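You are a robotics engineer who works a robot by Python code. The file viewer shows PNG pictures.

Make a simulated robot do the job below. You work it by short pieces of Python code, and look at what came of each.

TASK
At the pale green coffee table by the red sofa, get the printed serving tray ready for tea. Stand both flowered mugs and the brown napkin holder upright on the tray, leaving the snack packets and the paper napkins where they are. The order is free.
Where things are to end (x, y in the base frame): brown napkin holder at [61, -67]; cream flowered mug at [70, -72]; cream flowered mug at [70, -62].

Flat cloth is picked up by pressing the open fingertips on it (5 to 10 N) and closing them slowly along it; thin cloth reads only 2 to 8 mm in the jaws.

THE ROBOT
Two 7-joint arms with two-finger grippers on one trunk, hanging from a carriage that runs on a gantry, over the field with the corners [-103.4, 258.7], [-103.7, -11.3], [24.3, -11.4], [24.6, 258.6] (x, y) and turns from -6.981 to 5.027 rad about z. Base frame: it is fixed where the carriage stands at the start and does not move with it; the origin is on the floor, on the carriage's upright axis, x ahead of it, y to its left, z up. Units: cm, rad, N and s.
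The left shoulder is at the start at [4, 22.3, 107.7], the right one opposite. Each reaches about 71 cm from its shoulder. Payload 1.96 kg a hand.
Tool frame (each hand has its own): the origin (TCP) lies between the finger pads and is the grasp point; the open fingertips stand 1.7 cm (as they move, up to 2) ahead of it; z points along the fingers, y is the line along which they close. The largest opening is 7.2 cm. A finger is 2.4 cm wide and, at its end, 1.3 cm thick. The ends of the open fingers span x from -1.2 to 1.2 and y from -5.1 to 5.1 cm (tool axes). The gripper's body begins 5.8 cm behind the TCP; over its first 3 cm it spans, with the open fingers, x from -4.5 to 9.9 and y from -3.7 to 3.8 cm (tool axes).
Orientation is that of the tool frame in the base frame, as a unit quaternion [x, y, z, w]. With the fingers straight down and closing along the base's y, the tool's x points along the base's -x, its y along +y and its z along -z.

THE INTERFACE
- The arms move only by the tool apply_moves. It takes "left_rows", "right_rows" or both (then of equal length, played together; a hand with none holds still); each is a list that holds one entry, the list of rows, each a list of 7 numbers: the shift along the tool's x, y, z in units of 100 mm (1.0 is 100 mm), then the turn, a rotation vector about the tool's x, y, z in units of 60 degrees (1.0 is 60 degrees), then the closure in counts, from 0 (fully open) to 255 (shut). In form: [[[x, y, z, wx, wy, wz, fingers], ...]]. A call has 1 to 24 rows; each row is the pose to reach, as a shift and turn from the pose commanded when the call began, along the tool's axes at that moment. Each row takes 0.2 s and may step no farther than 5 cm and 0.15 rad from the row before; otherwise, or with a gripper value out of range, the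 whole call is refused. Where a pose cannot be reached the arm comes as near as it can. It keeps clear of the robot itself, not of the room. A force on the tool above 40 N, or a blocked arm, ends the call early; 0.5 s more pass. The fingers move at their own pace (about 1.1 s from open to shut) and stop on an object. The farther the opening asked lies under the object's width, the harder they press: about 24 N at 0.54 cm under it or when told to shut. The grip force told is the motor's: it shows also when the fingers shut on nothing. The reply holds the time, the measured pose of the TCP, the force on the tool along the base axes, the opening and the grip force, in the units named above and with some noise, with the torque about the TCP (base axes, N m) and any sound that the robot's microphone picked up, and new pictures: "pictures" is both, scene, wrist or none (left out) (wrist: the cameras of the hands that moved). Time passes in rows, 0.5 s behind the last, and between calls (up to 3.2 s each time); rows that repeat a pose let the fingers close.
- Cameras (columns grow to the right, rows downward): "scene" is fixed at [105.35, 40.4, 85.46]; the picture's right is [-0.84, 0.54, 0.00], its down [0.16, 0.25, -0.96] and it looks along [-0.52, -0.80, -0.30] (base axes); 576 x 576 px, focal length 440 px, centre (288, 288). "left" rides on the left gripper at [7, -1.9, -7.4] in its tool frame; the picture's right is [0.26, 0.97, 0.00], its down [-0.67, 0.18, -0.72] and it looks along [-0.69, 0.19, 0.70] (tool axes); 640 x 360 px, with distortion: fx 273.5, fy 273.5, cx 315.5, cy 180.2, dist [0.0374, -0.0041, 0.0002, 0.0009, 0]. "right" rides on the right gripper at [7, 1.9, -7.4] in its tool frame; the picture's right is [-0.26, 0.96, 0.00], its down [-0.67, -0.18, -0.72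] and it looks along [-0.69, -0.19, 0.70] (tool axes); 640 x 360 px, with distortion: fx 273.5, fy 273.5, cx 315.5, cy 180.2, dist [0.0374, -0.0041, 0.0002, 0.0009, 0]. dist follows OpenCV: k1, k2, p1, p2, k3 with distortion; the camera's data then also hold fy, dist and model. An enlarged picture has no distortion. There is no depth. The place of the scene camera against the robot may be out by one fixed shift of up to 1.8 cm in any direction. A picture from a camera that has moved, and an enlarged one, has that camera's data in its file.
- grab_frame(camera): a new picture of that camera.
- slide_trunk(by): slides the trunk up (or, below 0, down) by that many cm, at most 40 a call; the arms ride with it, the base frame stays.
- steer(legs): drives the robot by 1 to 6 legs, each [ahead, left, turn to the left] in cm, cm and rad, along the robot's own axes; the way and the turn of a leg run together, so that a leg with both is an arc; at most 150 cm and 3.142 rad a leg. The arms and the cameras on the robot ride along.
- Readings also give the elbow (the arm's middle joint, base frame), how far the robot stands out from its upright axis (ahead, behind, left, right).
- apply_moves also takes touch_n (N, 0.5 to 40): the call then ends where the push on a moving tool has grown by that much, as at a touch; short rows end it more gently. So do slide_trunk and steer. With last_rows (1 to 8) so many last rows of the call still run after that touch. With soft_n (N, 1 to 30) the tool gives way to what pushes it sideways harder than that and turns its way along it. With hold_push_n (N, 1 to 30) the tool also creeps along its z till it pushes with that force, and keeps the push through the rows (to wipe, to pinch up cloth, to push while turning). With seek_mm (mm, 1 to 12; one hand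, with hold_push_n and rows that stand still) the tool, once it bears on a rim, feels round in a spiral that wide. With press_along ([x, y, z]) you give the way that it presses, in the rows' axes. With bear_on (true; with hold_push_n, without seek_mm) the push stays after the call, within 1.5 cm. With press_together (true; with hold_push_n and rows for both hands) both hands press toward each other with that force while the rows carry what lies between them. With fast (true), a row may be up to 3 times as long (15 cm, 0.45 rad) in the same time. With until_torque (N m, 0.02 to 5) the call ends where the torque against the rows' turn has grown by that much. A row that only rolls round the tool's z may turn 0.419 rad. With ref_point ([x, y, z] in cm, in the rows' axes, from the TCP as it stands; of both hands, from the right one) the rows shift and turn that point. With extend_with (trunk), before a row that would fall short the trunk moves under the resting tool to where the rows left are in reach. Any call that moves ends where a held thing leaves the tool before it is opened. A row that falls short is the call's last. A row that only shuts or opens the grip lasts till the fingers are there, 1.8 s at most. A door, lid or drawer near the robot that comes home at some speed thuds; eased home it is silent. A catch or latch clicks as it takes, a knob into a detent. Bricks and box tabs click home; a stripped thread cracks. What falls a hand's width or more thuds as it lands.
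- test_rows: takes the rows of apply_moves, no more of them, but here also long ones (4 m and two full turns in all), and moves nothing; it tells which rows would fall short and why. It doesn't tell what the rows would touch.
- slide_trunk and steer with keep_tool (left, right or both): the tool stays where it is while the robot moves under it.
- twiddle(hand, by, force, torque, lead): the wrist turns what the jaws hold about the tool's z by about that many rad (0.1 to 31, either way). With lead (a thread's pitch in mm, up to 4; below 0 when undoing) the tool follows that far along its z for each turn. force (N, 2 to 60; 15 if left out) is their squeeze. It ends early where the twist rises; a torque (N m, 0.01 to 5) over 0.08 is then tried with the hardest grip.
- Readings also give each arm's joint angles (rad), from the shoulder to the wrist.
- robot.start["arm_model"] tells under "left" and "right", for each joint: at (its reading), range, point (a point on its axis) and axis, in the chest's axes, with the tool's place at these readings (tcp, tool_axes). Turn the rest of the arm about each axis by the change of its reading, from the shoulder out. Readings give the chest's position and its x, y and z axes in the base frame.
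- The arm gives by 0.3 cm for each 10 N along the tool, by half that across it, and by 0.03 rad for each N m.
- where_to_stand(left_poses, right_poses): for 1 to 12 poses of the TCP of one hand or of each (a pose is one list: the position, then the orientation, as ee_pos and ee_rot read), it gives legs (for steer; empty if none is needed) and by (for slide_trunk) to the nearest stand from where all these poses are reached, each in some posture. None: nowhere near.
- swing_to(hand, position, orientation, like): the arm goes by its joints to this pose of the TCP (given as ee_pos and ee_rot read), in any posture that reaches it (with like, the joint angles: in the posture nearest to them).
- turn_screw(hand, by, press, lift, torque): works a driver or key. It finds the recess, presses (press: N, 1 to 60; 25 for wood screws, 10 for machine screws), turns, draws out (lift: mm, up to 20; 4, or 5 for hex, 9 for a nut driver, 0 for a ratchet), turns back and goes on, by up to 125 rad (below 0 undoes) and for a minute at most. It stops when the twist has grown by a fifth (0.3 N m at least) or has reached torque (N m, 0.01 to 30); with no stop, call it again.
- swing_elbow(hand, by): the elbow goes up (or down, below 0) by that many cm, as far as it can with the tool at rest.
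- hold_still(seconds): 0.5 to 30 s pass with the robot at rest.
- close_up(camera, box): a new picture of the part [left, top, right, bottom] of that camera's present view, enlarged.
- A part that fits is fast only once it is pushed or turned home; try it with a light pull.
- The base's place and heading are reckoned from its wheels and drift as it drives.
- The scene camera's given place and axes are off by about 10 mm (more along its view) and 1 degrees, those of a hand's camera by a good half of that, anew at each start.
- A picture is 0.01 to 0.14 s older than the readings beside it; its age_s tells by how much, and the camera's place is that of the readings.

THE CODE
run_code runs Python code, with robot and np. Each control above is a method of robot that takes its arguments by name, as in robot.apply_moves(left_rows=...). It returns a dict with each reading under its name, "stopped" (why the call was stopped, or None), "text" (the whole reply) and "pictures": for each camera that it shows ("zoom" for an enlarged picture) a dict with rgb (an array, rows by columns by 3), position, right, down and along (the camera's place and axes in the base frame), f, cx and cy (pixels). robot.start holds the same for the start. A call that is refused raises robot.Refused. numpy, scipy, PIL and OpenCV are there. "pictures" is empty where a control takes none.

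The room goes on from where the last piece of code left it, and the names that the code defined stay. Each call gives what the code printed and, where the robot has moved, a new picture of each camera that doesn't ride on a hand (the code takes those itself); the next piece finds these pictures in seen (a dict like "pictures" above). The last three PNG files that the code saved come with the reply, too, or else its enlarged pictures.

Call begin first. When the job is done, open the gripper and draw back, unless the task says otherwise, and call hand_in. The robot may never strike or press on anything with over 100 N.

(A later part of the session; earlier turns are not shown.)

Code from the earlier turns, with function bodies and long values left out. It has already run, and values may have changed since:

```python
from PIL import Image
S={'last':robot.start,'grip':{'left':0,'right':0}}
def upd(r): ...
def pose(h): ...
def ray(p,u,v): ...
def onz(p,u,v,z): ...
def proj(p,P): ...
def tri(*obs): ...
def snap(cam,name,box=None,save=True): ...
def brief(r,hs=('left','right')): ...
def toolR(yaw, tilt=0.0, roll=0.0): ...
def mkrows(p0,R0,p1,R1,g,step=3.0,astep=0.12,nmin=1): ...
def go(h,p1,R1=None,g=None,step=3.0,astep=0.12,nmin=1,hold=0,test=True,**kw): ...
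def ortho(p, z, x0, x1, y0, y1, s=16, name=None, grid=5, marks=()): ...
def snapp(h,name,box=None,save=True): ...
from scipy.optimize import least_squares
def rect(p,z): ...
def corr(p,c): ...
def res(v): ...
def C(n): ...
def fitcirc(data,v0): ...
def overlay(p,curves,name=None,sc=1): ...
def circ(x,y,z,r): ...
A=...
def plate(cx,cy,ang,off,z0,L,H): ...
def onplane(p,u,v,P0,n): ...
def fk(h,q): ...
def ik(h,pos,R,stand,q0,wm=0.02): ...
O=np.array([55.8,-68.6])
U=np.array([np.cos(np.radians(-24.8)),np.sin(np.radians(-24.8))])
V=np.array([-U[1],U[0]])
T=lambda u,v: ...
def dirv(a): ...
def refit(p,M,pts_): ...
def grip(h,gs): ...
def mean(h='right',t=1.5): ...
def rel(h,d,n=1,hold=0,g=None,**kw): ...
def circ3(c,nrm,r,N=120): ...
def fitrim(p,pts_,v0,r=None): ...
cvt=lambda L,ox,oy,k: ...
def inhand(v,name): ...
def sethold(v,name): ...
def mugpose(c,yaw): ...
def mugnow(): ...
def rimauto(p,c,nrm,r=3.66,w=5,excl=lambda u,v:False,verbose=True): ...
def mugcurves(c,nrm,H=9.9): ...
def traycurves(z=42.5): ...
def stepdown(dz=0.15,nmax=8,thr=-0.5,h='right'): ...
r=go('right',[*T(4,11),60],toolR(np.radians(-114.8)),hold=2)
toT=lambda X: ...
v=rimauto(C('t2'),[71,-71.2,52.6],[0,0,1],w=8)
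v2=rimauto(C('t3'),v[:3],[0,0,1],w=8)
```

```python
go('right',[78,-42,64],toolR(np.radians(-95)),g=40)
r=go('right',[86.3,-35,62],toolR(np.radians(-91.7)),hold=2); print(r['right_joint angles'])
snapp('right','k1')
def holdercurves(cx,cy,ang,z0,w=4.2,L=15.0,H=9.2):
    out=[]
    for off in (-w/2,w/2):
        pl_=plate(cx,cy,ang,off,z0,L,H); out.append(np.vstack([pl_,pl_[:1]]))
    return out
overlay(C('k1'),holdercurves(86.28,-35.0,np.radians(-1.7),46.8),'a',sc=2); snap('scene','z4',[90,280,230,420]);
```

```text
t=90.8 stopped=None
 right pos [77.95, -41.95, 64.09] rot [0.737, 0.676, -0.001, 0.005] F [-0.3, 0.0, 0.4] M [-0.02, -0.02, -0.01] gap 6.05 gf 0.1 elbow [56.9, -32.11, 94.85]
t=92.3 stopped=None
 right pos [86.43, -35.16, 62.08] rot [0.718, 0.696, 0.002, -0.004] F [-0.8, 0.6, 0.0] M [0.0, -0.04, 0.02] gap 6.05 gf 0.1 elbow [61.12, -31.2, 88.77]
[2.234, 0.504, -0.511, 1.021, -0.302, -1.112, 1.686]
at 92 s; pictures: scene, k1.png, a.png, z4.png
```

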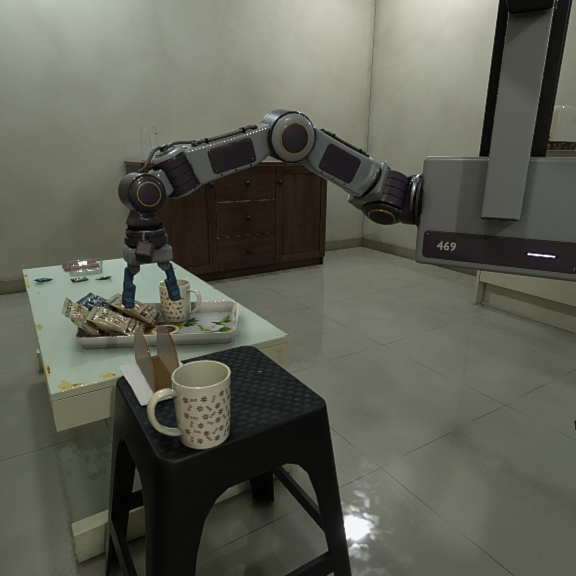

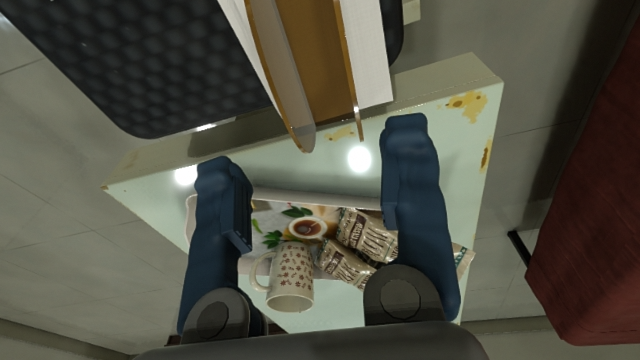

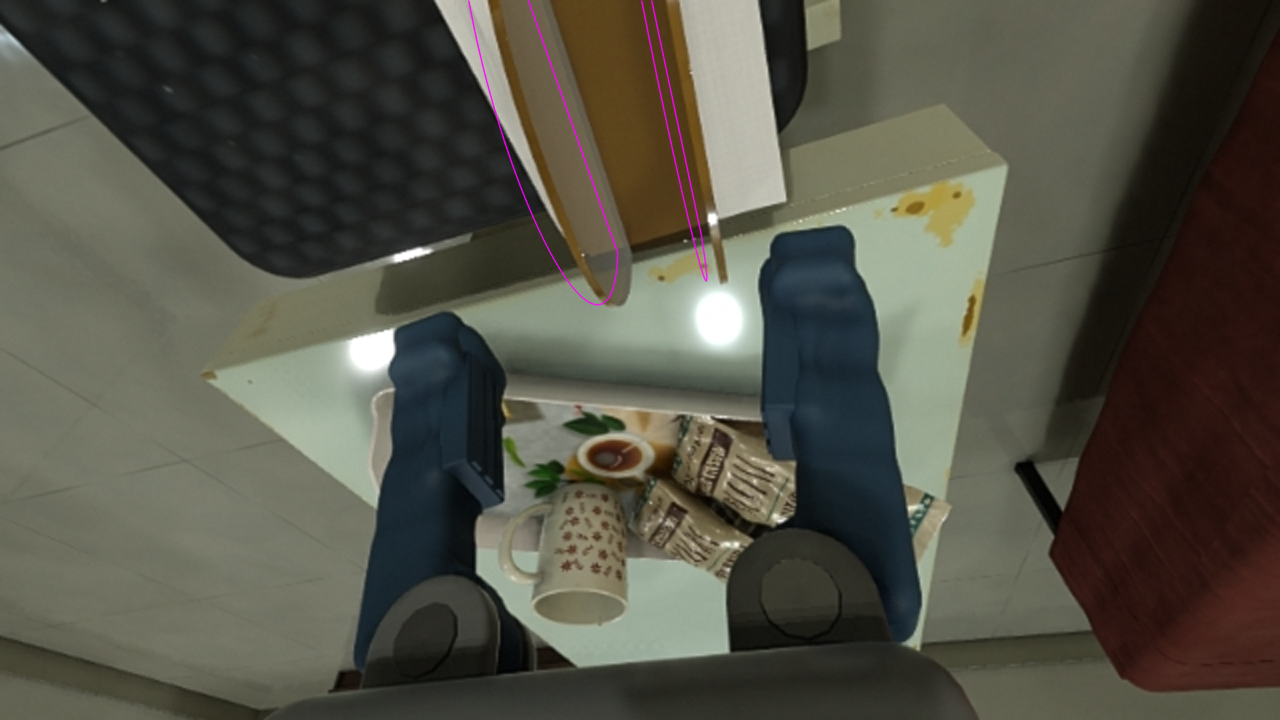

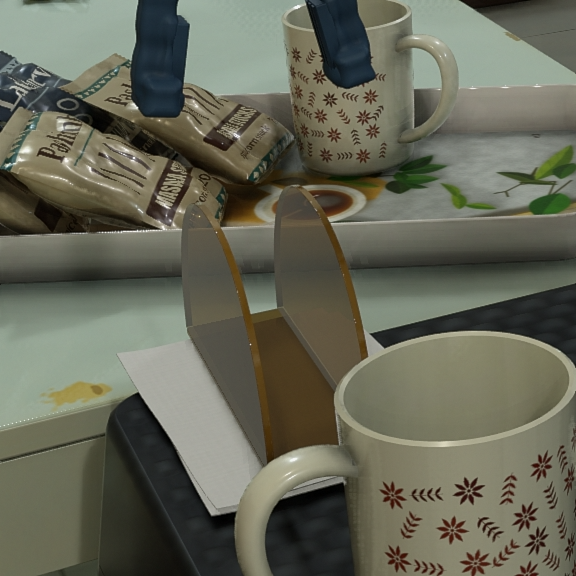

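```python
def fitholder(data,v0,free):
    v0=np.array(v0,float)
    def f(x):
        v=v0.copy(); v[free]=x; r_=[]
        for p,side,pts_ in data:
            a=np.linspace(0,np.pi,1500); d=np.array([-np.sin(v[2]),np.cos(v[2])]); n=np.array([np.cos(v[2]),np.sin(v[2])])
            X=np.column_stack([v[:2]+side*v[4]/2*n+np.outer(np.cos(a)*v[5]/2,d),v[3]+v[6]*np.sin(a)])
            uv=proj(p,X); t=np.gradient(uv,axis=0); t/=np.linalg.norm(t,axis=1)[:,None]
            for q_ in np.array(pts_,float):
                k=np.linalg.norm(uv-q_,axis=1).argmin(); e=q_-uv[k]
                r_.append((t[k,0]*e[1]-t[k,1]*e[0])*np.linalg.norm(X[k]-p['position'])/p['f'])
        return np.array(r_)
    o=least_squares(f,v0[free],diff_step=1e-4,x_scale=1.0); v=v0.copy(); v[free]=o.x; return v,o.fun
dk=[(C('k1'),-1,cvt([(496,0),(515,80),(543,165),(577,250),(600,295)],0,0,2)),(C('k1'),1,cvt([(673,0),(690,100),(706,185),(723,272)],0,0,2))]
dh=[(C('h1'),-1,[(290,262),(200,241),(400,240),(134,150),(439,165)]),(C('h1'),1,[(280,324),(137,215),(423,235)]),(C('h2'),-1,[(156,130),(350,285),(250,251)]),(C('h2'),1,[(133,195),(200,292)])]
v,f_=fitholder(dk+dh,[86.8,-35,np.radians(-1.7),46.8,4.0,15,9.2],[0,1,2,4,5,6]); print(v,np.degrees(v[2]),f_)
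v,f_=fitholder(dk,v,[0,2,4]); print(v,np.degrees(v[2]),f_)
HV=v
```

```text
[ 86.91 -35.07  -0.05  46.8    4.29  15.45   8.63] -2.604533983368878 [ 0.03  0.02 -0.05 -0.05  0.13  0.02  0.03 -0.   -0.09  0.05 -0.08 -0.22
  0.11  0.1   0.07  0.09  0.01 -0.07 -0.01  0.13 -0.08  0.04]
[ 86.91 -35.07  -0.04  46.8    4.3   15.45   8.63] -2.379029877197701 [ 0.   -0.   -0.06 -0.05  0.14  0.01  0.03  0.01 -0.06]
at 92 s; pictures: none, as the robot has not moved
```

```python
RH=toolR(np.radians(-92.4))
go('right',[86.9,-35.05,59],RH,g=25,step=1.0,hold=2)
r=go('right',[86.9,-35.05,54.2],RH,step=0.8,hold=2,touch_n=4)
snapp('right','k2')
overlay(C('k2'),holdercurves(*HV[:5],15.2,8.8),'a',sc=2); snap('scene','z4',[90,280,230,420]);
```

```text
t=93.5 stopped=None
 right pos [86.9, -35.02, 58.91] rot [0.721, 0.693, 0.0, 0.0] F [-0.2, -0.4, -0.2] M [-0.02, 0.02, -0.02] gap 6.45 gf 0.0 elbow [62.2, -31.39, 87.02]
t=96.0 stopped=None
 right pos [87.05, -35.04, 54.24] rot [0.721, 0.693, 0.0, 0.0] F [-0.1, 0.9, 0.7] M [0.01, 0.01, 0.0] gap 6.45 gf 0.0 elbow [63.06, -31.41, 84.14]
at 96 s; pictures: scene, k2.png, a.png, z4.png
```

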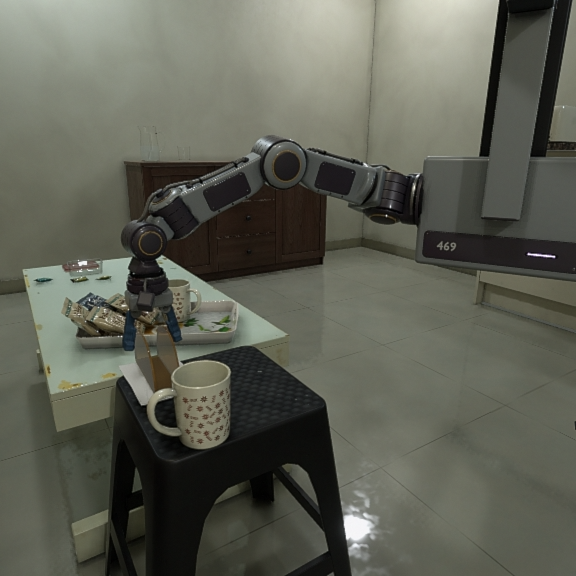

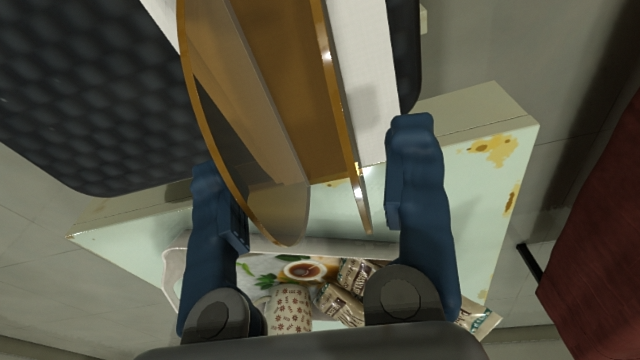

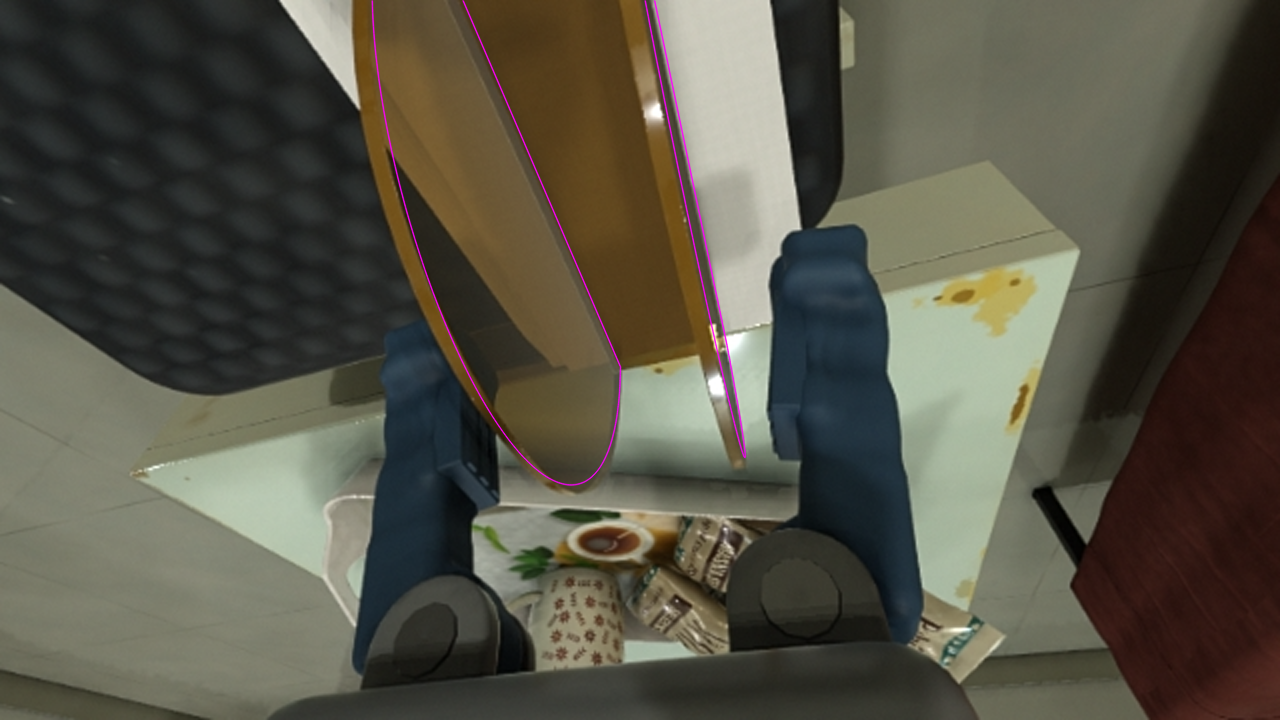

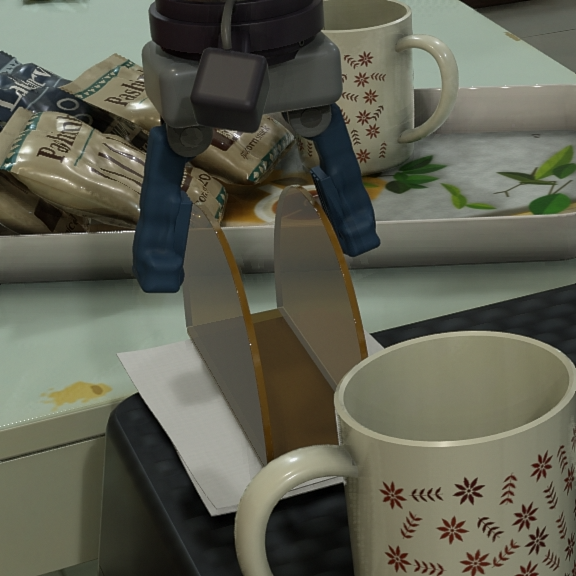

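```python
rel('right',[-0.3,0,0],n=2,hold=1)
grip('right',[45,60,75,88,100,100,100]); mean()
snapp('right','k3')
```

```text
t=96.6 stopped=None
 right pos [86.65, -35.11, 54.17] rot [0.721, 0.693, 0.001, 0.001] F [-0.6, -0.6, 0.1] M [0.02, 0.0, -0.01] gap 6.45 gf 0.1 elbow [62.95, -31.34, 84.39]
t=98.8 stopped=None
 right pos [86.65, -35.11, 54.18] rot [0.724, 0.69, 0.002, 0.001] F [-0.6, 0.7, 0.0] M [0.0, -0.01, 0.0] gap 4.64 gf 10.2 elbow [62.95, -31.34, 84.39]
meanF [0.27, -0.09, -0.02] M [0.01, 0.03, 0.0] pos [86.65, -35.11, 54.18] [0.724, 0.69, 0.002, 0.001] gap 4.64
at 100 s; pictures: scene, k3.png
```

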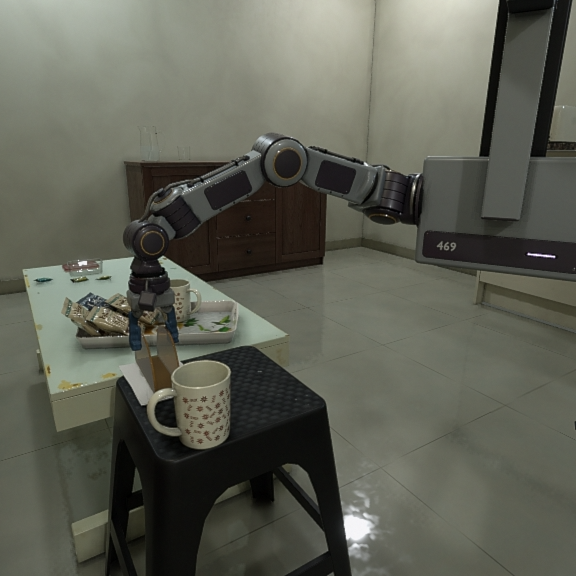

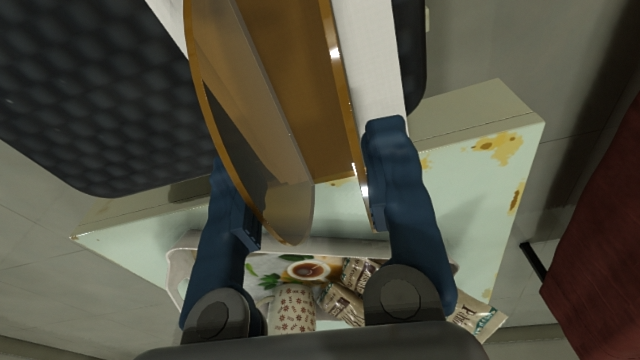

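```python
rel('right',[0,0,1.5],n=8,hold=1); mean()
rel('right',[0,0,4],n=6,hold=2)
snapp('right','k4'); snap('scene','z4',[90,280,230,420]);
```

```text
t=102.3 stopped=None
 right pos [86.65, -35.05, 55.76] rot [0.724, 0.69, 0.002, 0.001] F [0.5, -0.2, -0.7] M [0.01, -0.01, -0.03] gap 4.64 gf 10.2 elbow [62.3, -31.52, 85.72]
meanF [-0.26, 0.08, -0.74] M [0.01, 0.03, 0.03] pos [86.67, -35.05, 55.77] [0.724, 0.69, 0.002, 0.001] gap 4.64
t=105.5 stopped=None
 right pos [86.68, -35.02, 59.76] rot [0.724, 0.69, 0.002, 0.001] F [-0.9, -0.2, -0.7] M [-0.03, -0.05, -0.01] gap 4.64 gf 10.3 elbow [61.72, -31.28, 87.83]
at 106 s; pictures: scene, k4.png, z4.png
```

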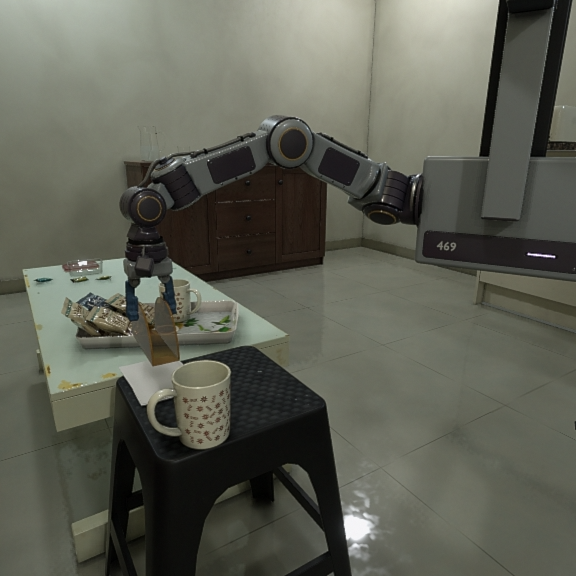

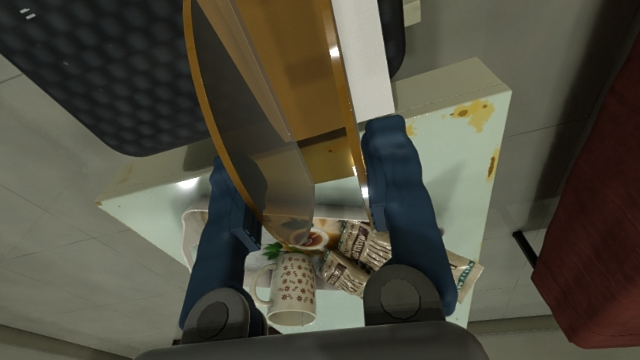

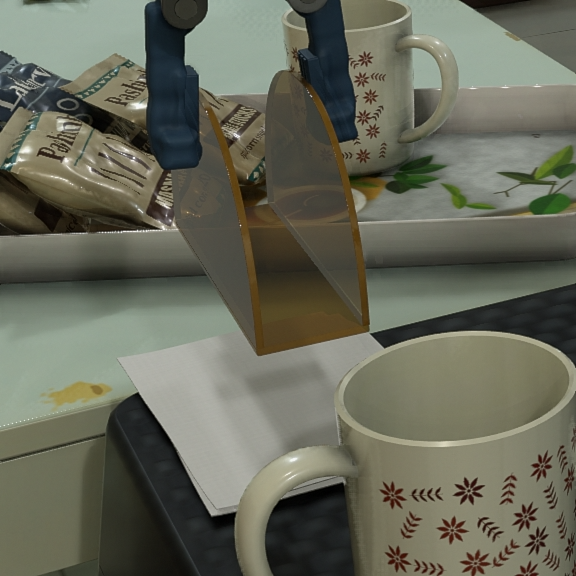

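```python
RP=toolR(np.radians(-114.8))
go('right',[82,-37,63.5],RH,step=1.5)
go('right',[*T(3.2,9.0),63],RP,step=1.8)
r=go('right',[*T(3.2,8.8),55.5],RP,step=1.0,hold=2,touch_n=3); print(toT(pose('right')[0]))
snapp('right','k5'); snap('scene','z4',[150,240,270,360]);
overlay(C('k5'),traycurves(),'a',sc=2);
```

```text
t=107.0 stopped=None
 right pos [82.04, -37.03, 63.36] rot [0.721, 0.692, -0.002, 0.002] F [-0.4, -0.8, -1.8] M [-0.03, 0.01, -0.02] gap 4.64 gf 9.8 elbow [58.68, -30.75, 93.28]
t=111.1 stopped=None
 right pos [62.56, -61.75, 63.05] rot [0.841, 0.541, 0.0, -0.004] F [0.1, -0.1, -1.5] M [-0.06, -0.02, 0.0] gap 4.64 gf 10.0 elbow [52.51, -41.6, 94.4]
t=114.7 stopped=None
 right pos [62.31, -62.12, 55.49] rot [0.844, 0.536, 0.002, 0.003] F [0.2, 0.5, 0.1] M [-0.01, 0.02, 0.0] gap 4.64 gf 10.1 elbow [54.25, -43.55, 90.71]
[ 3.19  8.61 55.49]
at 115 s; pictures: scene, k5.png, z4.png, a.png
```

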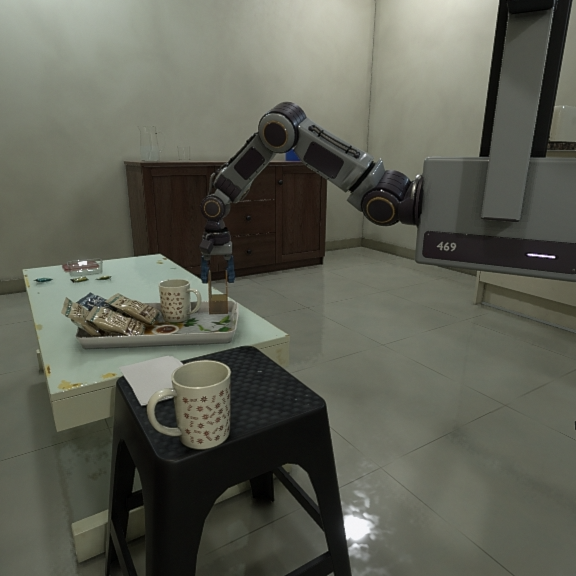

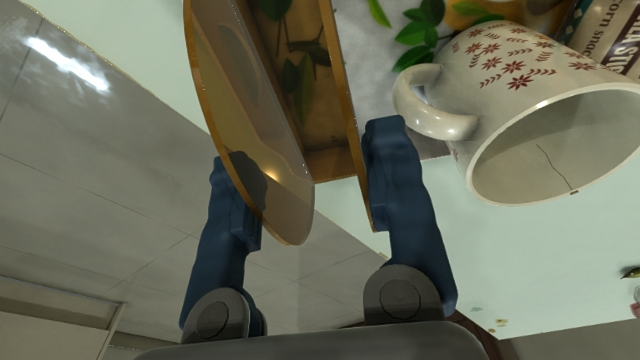

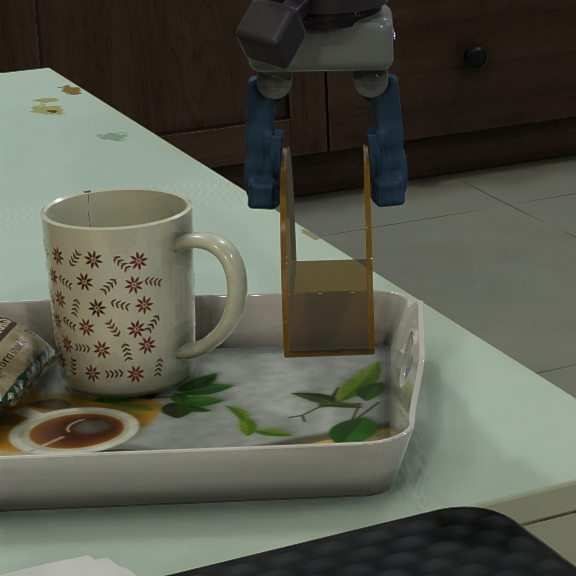

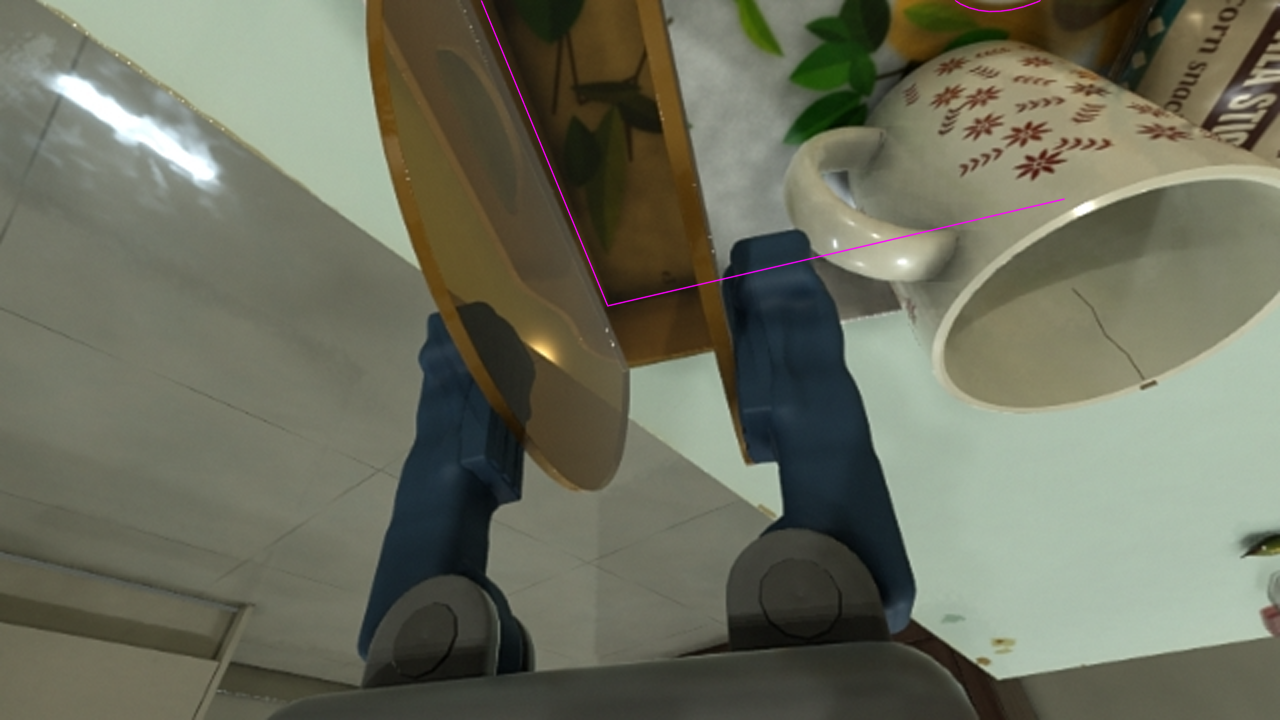

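```python
r=go('right',[*T(2.9,8.4),53.5],RP,step=0.7,hold=1); print(toT(pose('right')[0]))
r=go('right',[*T(2.9,8.4),50.9],RP,step=0.4,hold=2,touch_n=3); print(toT(pose('right')[0])); mean()
snapp('right','k6'); snapp('right','k6z',[260,80,440,220]); snap('scene','z4',[170,265,250,345]);
```

```text
t=115.7 stopped=None
 right pos [62.16, -62.08, 53.59] rot [0.841, 0.541, -0.002, 0.001] F [-0.2, -0.5, -1.0] M [0.05, 0.02, -0.01] gap 4.64 gf 10.3 elbow [54.64, -44.04, 89.4]
[ 3.04  8.59 53.59]
t=117.6 stopped=None
 right pos [61.8, -62.19, 50.87] rot [0.844, 0.536, -0.002, -0.001] F [0.6, 0.0, 0.1] M [-0.02, -0.04, 0.02] gap 4.64 gf 10.4 elbow [55.0, -44.73, 88.07]
[ 2.76  8.34 50.87]
meanF [0.02, -0.03, -0.83] M [0.02, 0.01, 0.0] pos [61.8, -62.18, 50.88] [0.844, 0.536, -0.002, -0.001] gap 4.64
at 119 s; pictures: scene, k6.png, k6z.png, z4.png
```

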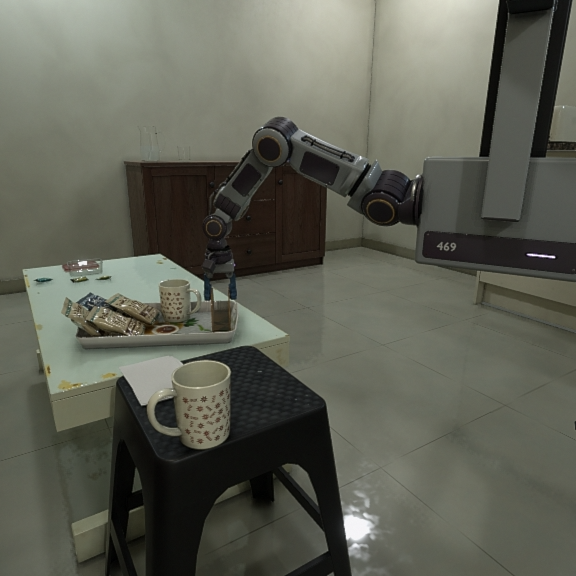

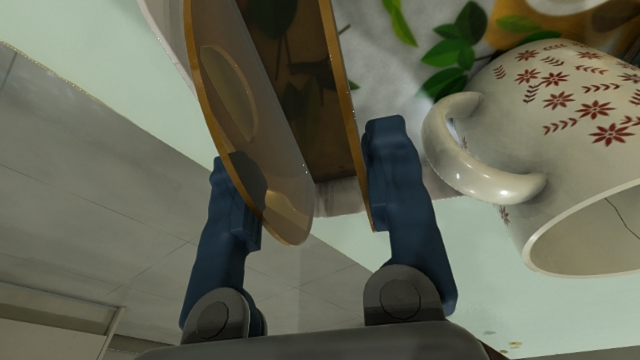

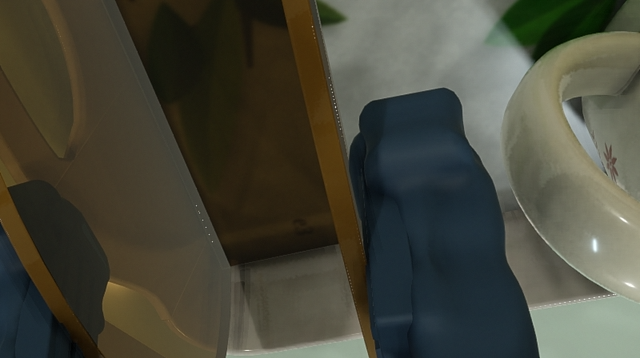

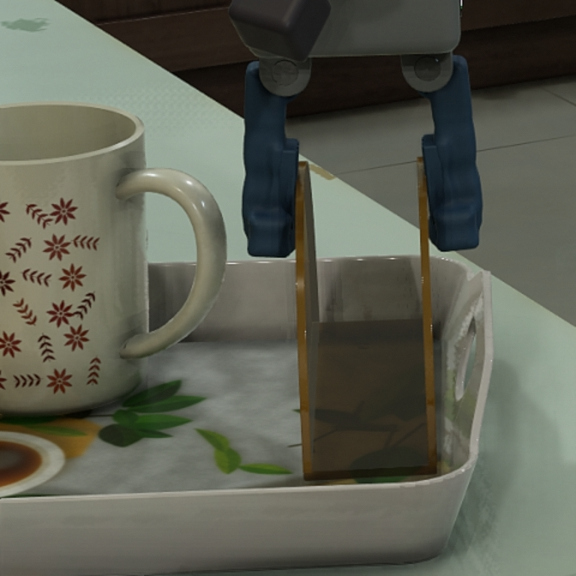

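```python
go('right',[*T(2.9,8.25),50.35],RP,step=0.2,hold=1); mean()
stepdown(0.12,8,0.3); print(toT(pose('right')[0]))
p=snapp('right','k7z',[290,140,380,205]); 
e=(np.clip((p['rgb']/255.)**0.55*1.3,0,1)*255).astype(np.uint8); q=dict(C('k7z')); q['rgb']=e
Image.fromarray(np.vstack([e,overlay(q,traycurves())])).save('a.png'); snap('scene','z4',[170,265,250,345]);
```

```text
t=120.0 stopped=None
 right pos [61.71, -62.23, 50.36] rot [0.842, 0.54, 0.001, -0.002] F [0.2, -0.2, 0.1] M [0.02, 0.0, -0.01] gap 4.64 gf 9.5 elbow [54.82, -45.08, 87.3]
meanF [-0.06, -0.16, -0.69] M [-0.02, 0.0, -0.01] pos [61.71, -62.23, 50.37] [0.842, 0.54, 0.001, -0.002] gap 4.64
meanF [0.16, -0.19, -0.66] M [-0.04, 0.01, 0.01] pos [61.88, -62.34, 50.24] [0.842, 0.54, 0.001, -0.002] gap 4.64
meanF [0.09, 0.02, 2.49] M [-0.09, 0.03, 0.0] pos [61.88, -62.43, 50.24] [0.841, 0.541, 0.0, 0.0] gap 4.64
[ 2.93  8.15 50.24]
at 125 s; pictures: scene, k7z.png, a.png, z4.png
```

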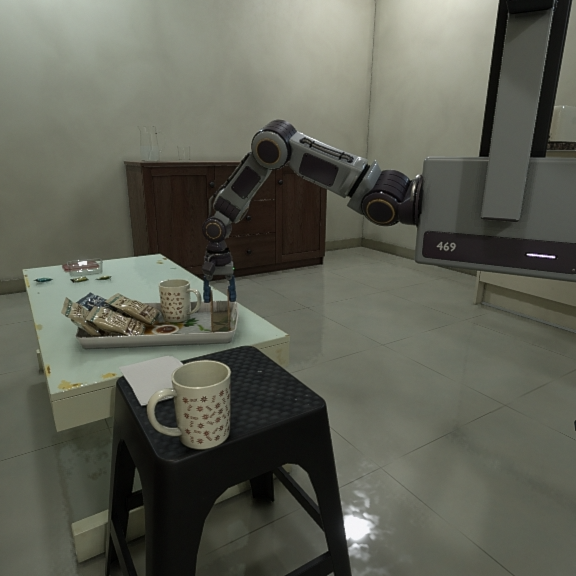

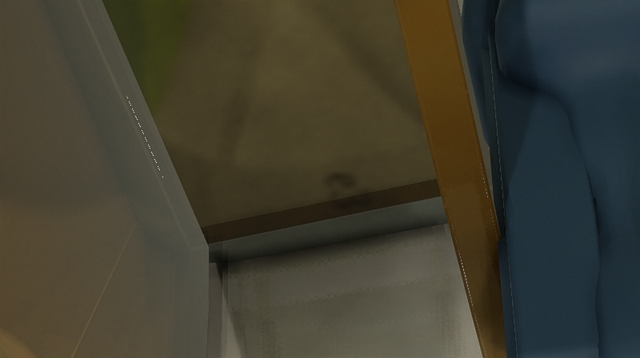

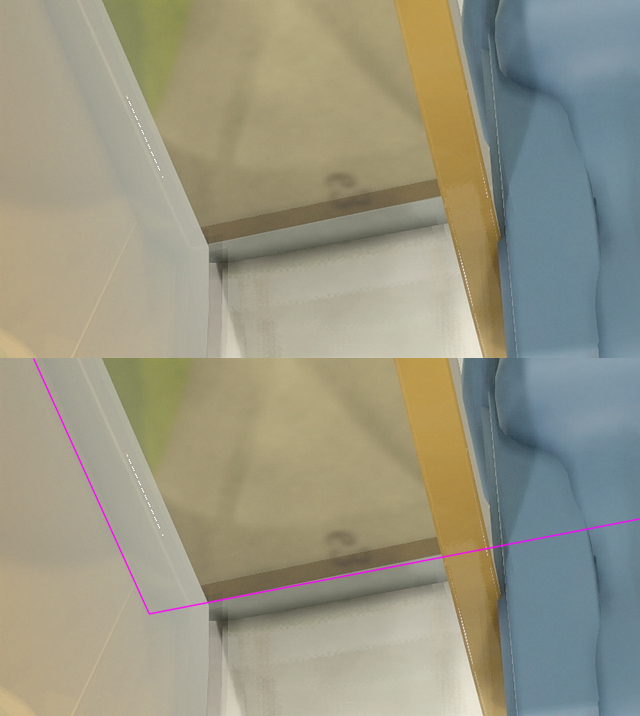

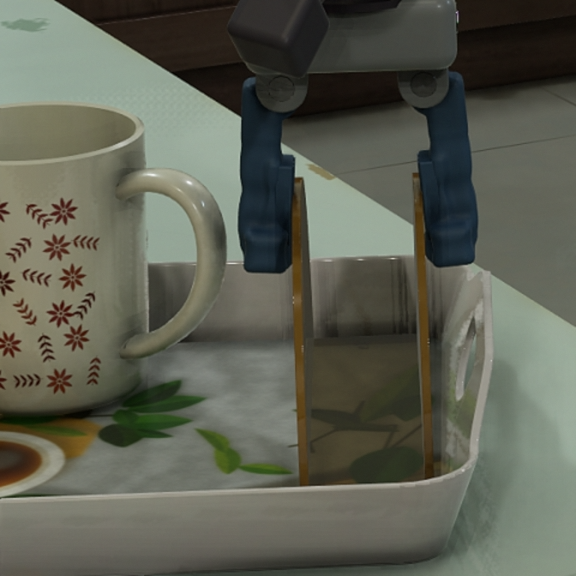

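```python
print(toT(onz(C('k7z'),320,204,42.7)),toT(onz(C('k7z'),320,247,42.7)))
def nudge(d,n=2,h='right',**kw):
    p0,R0=pose(h); d=R0.inv().apply(d)/10
    return upd(robot.apply_moves(**{h+'_rows':[[[*(d*k/n),0,0,0,S['grip'][h]] for k in range(1,n+1)]]},**kw))
nudge([0,0,0.35]); mean()
nudge([*(-0.45*V),0],4); mean(); print(toT(pose('right')[0]))
stepdown(0.1,6,0.0); print(toT(pose('right')[0]))
p=snapp('right','k8z',[290,140,380,205]); 
e=(np.clip((p['rgb']/255.)**0.55*1.3,0,1)*255).astype(np.uint8); Image.fromarray(e).save('a.png'); snap('scene','z4',[170,265,250,345]);
```

```text
[ 2.77  0.58 42.7 ] [ 2.57 -0.31 42.7 ]
meanF [-0.03, 0.25, -0.83] M [-0.05, 0.01, 0.0] pos [61.82, -62.36, 50.36] [0.841, 0.541, 0.002, -0.002] gap 4.64
meanF [-0.05, 0.15, -0.75] M [-0.01, 0.0, 0.01] pos [61.69, -62.79, 50.48] [0.841, 0.541, 0.002, -0.002] gap 4.64
[ 2.91  7.74 50.48]
meanF [0.34, 0.0, -0.78] M [0.02, 0.0, 0.01] pos [61.75, -62.85, 50.15] [0.841, 0.541, 0.002, -0.002] gap 4.64
meanF [0.23, -0.06, -0.59] M [-0.03, -0.04, 0.01] pos [61.79, -62.72, 50.23] [0.841, 0.541, 0.001, -0.002] gap 4.64
meanF [-0.41, 0.5, 2.76] M [-0.07, -0.03, 0.0] pos [61.8, -62.74, 50.21] [0.841, 0.541, 0.002, -0.001] gap 4.64
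[ 2.99  7.84 50.21]
at 135 s; pictures: scene, k8z.png, a.png, z4.png
```

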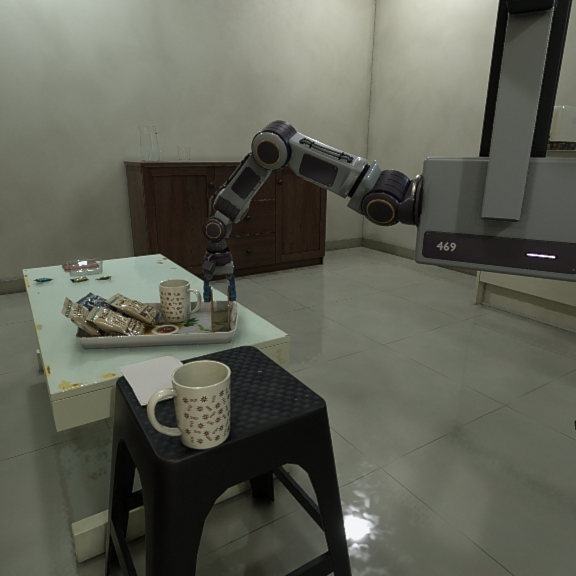

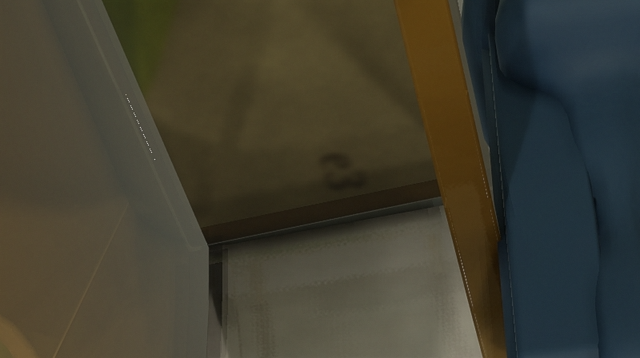

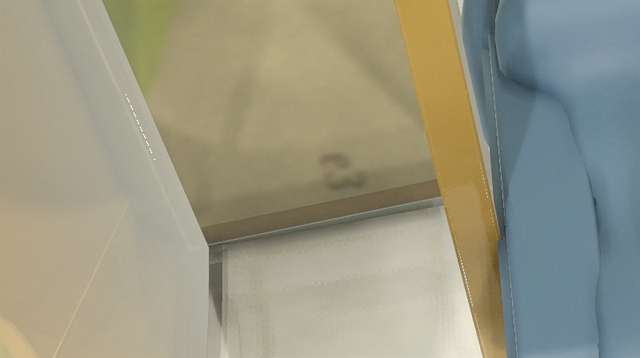

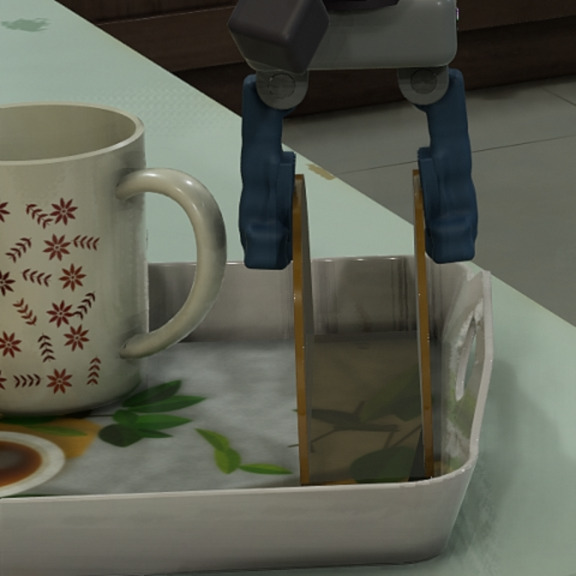

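```python
nudge([0,0,0.35]); 
nudge([*(-0.3*V),0],3); mean(); print(toT(pose('right')[0]))
stepdown(0.1,6,-0.1); print(toT(pose('right')[0]))
p=snapp('right','k8z',[290,140,380,205],save=False); 
e=(np.clip((p['rgb']/255.)**0.55*1.3,0,1)*255).astype(np.uint8); Image.fromarray(e).save('a.png'); snap('scene','z4',[170,265,250,345]);
```

```text
meanF [0.71, 1.14, -0.14] M [0.03, -0.04, -0.03] pos [61.57, -62.99, 50.44] [0.841, 0.54, 0.002, -0.002] gap 4.64
[ 2.88  7.51 50.44]
meanF [0.82, 0.89, 0.09] M [0.03, -0.03, -0.01] pos [61.56, -63.03, 50.43] [0.841, 0.54, 0.002, -0.002] gap 4.64
[ 2.89  7.47 50.43]
at 140 s; pictures: scene, a.png, z4.png
```

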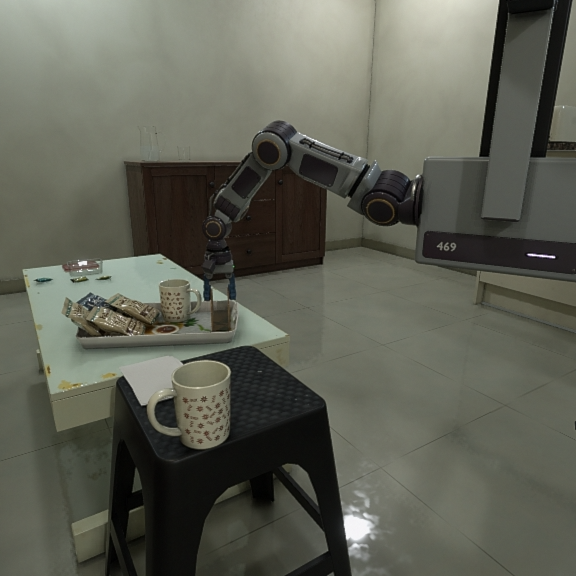

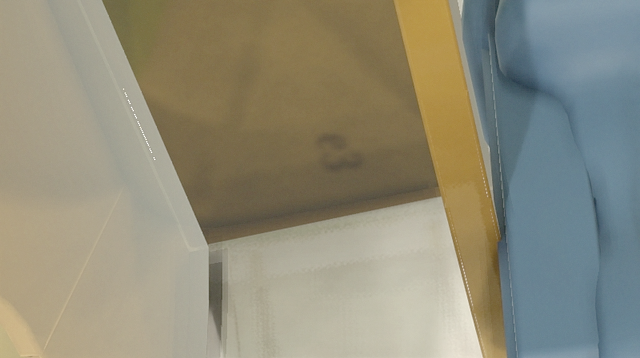

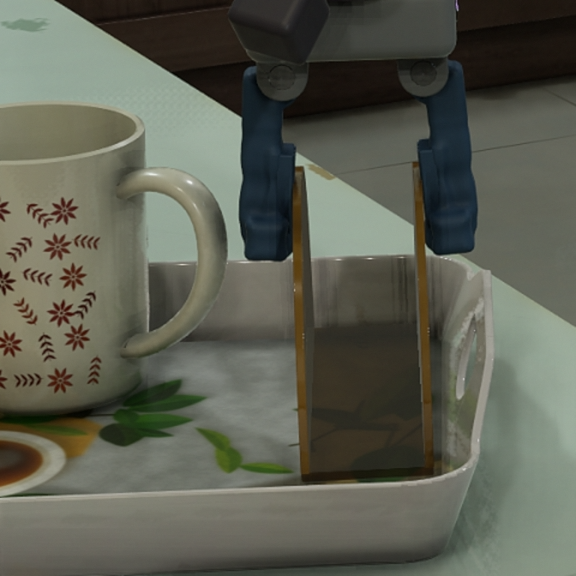

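```python
nudge([*(0.25*V),0],2); mean(); print(toT(pose('right')[0]))
stepdown(0.1,6,0.3); print(toT(pose('right')[0]))
p=snapp('right','k8z',[290,140,380,205],save=False); 
e=(np.clip((p['rgb']/255.)**0.55*1.3,0,1)*255).astype(np.uint8); Image.fromarray(e).save('a.png'); snap('scene','z4',[170,265,250,345]);
```

```text
meanF [-0.19, 0.16, -0.59] M [-0.01, 0.01, -0.05] pos [61.63, -62.85, 50.46] [0.841, 0.541, 0.001, -0.002] gap 4.64
[ 2.88  7.67 50.46]
meanF [0.01, -0.28, -0.82] M [0.02, 0.0, 0.02] pos [61.63, -62.85, 50.25] [0.841, 0.541, 0.001, -0.002] gap 4.64
meanF [0.04, -0.1, -0.47] M [0.0, -0.02, -0.01] pos [61.63, -62.85, 50.25] [0.841, 0.541, 0.001, -0.002] gap 4.64
meanF [-0.6, 0.77, 2.76] M [-0.01, 0.02, -0.01] pos [61.65, -62.88, 50.22] [0.841, 0.541, 0.001, -0.002] gap 4.64
[ 2.91  7.65 50.22]
at 147 s; pictures: scene, a.png, z4.png
```

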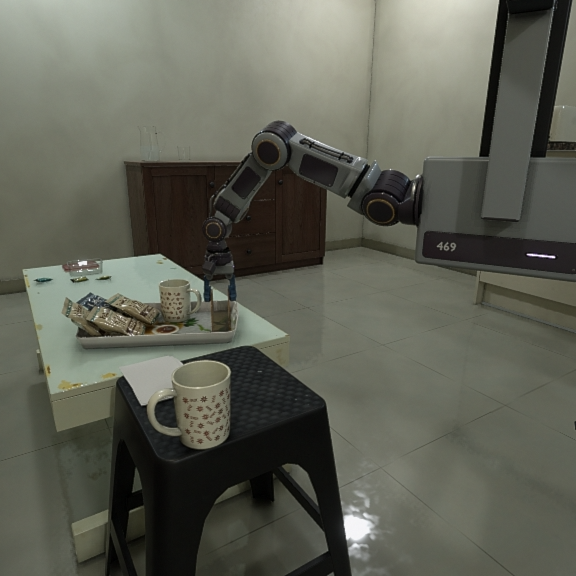

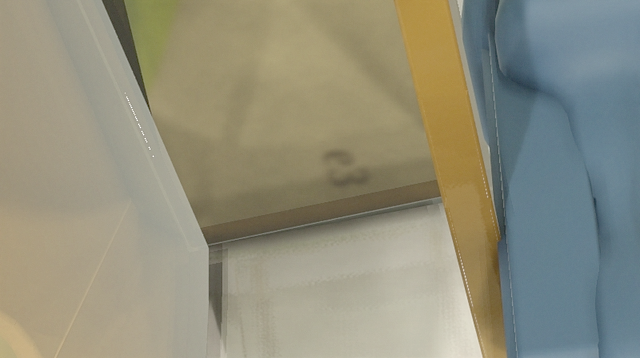

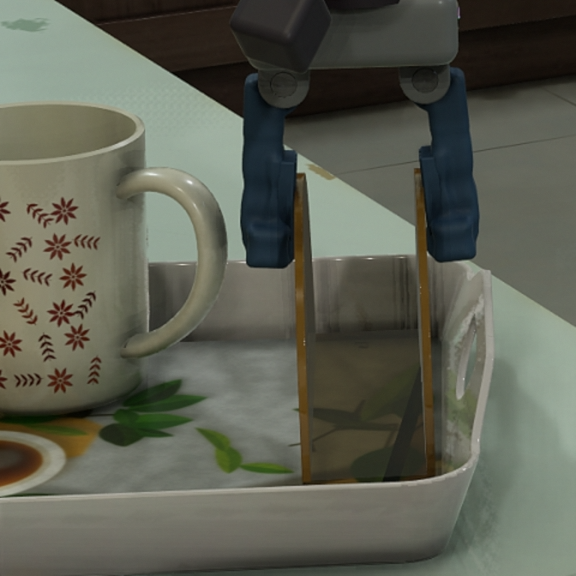

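```python
grip('right',[86,70,70,70]); mean()
r=nudge([0,0,3],8); brief(r,('right',))
r=nudge([0,0,5],4); brief(r,('right',))
go('right',[*T(8,15),63],toolR(np.radians(-110),-0.1),g=0,hold=2)
snapp('right','t4'); snap('scene','z4',[145,255,255,365]);
```

```text
t=147.8 stopped=None
 right pos [61.77, -62.76, 50.09] rot [0.841, 0.541, 0.001, -0.001] F [0.7, -1.4, 0.4] M [0.01, -0.05, 0.01] gap 5.14 gf 0.1 elbow [54.66, -45.63, 87.29]
meanF [-0.03, 0.04, -0.14] M [0.0, 0.02, 0.03] pos [61.76, -62.76, 50.09] [0.841, 0.541, 0.001, -0.001] gap 5.14
t=151.3 stopped=None
 right pos [61.71, -62.74, 53.02] rot [0.841, 0.541, 0.001, -0.001] F [-0.4, 0.3, 0.2] M [0.0, 0.01, -0.02] gap 5.14 gf 0.0 elbow [54.42, -44.71, 88.84]
t=153.1 stopped=None
 right pos [61.71, -62.89, 58.16] rot [0.841, 0.541, 0.001, -0.001] F [-0.3, -0.1, -0.2] M [-0.01, -0.04, 0.0] gap 5.14 gf 0.1 elbow [53.49, -43.29, 91.69]
t=154.5 stopped=None
 right pos [69.39, -58.19, 62.89] rot [0.82, 0.571, 0.04, -0.029] F [-0.4, 0.7, -0.7] M [0.0, -0.01, 0.03] gap 7.16 gf 0.0 elbow [53.25, -42.31, 93.22]
at 155 s; pictures: scene, t4.png, z4.png
```

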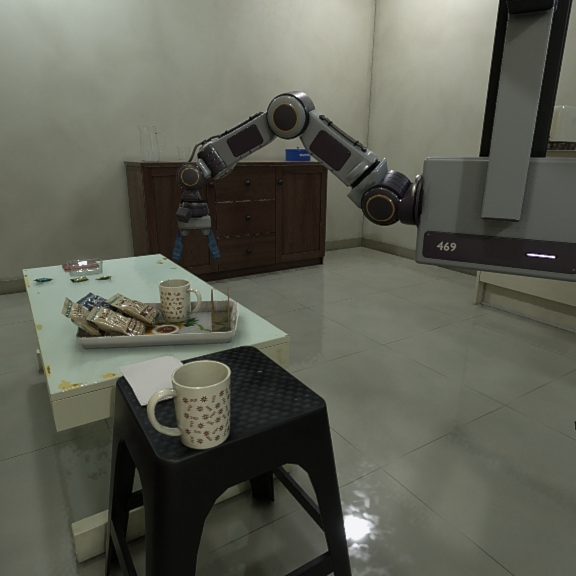

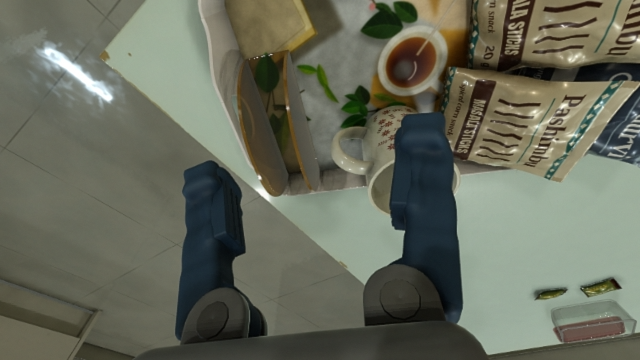

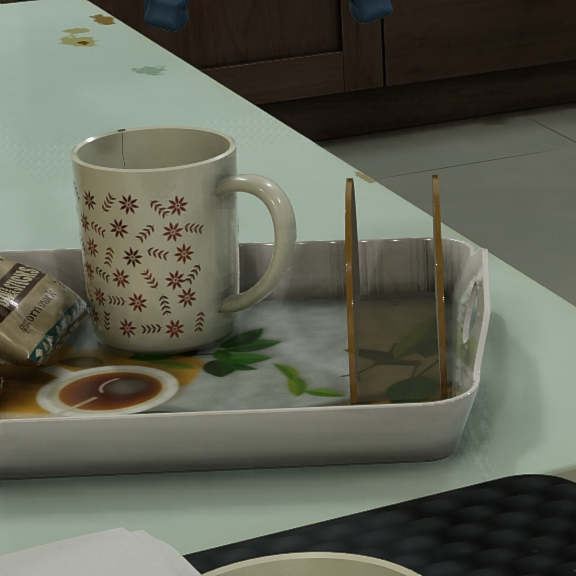

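```python
go('right',[74,-38,66],toolR(np.radians(-50)),g=145)
go('right',[80,-16,66],toolR(np.radians(15)))
gA=np.array([*(A[:2]+3.85*dirv(105)),54.3])
r=go('right',[gA[0],gA[1],61.5],toolR(np.radians(15)),hold=2); print(r['right_joint angles'])
snapp('right','a1'); v=rimauto(C('a1'),A[:3],[0,0,1],w=8)
overlay(C('a1'),[circ(*v[:3],3.66),np.array([[gA[0],gA[1],61],[gA[0],gA[1],56.45]])],'a',sc=2);
```

```text
t=156.9 stopped=None
 right pos [73.81, -38.04, 66.0] rot [0.421, 0.907, 0.001, 0.002] F [-0.2, 0.0, -0.3] M [0.0, -0.03, -0.04] gap 3.11 gf 0.0 elbow [54.86, -25.61, 96.54]
t=159.5 stopped=None
 right pos [80.07, -16.02, 66.0] rot [-0.13, 0.992, -0.002, 0.0] F [0.0, -0.2, -0.8] M [-0.05, 0.01, -0.02] gap 3.11 gf 0.1 elbow [56.64, -18.76, 92.42]
t=160.7 stopped=None
 right pos [84.8, -10.4, 61.57] rot [-0.131, 0.991, 0.0, -0.002] F [0.3, -1.4, -0.6] M [-0.02, -0.02, -0.01] gap 3.11 gf 0.1 elbow [61.76, -19.81, 85.3]
[1.993, 0.106, -0.353, 0.745, -0.757, -1.162, 0.709]
rim [ 85.62 -13.68  56.8    0.03  -0.02] n 96 med res 0.017
at 161 s; pictures: scene, a1.png, a.png
```

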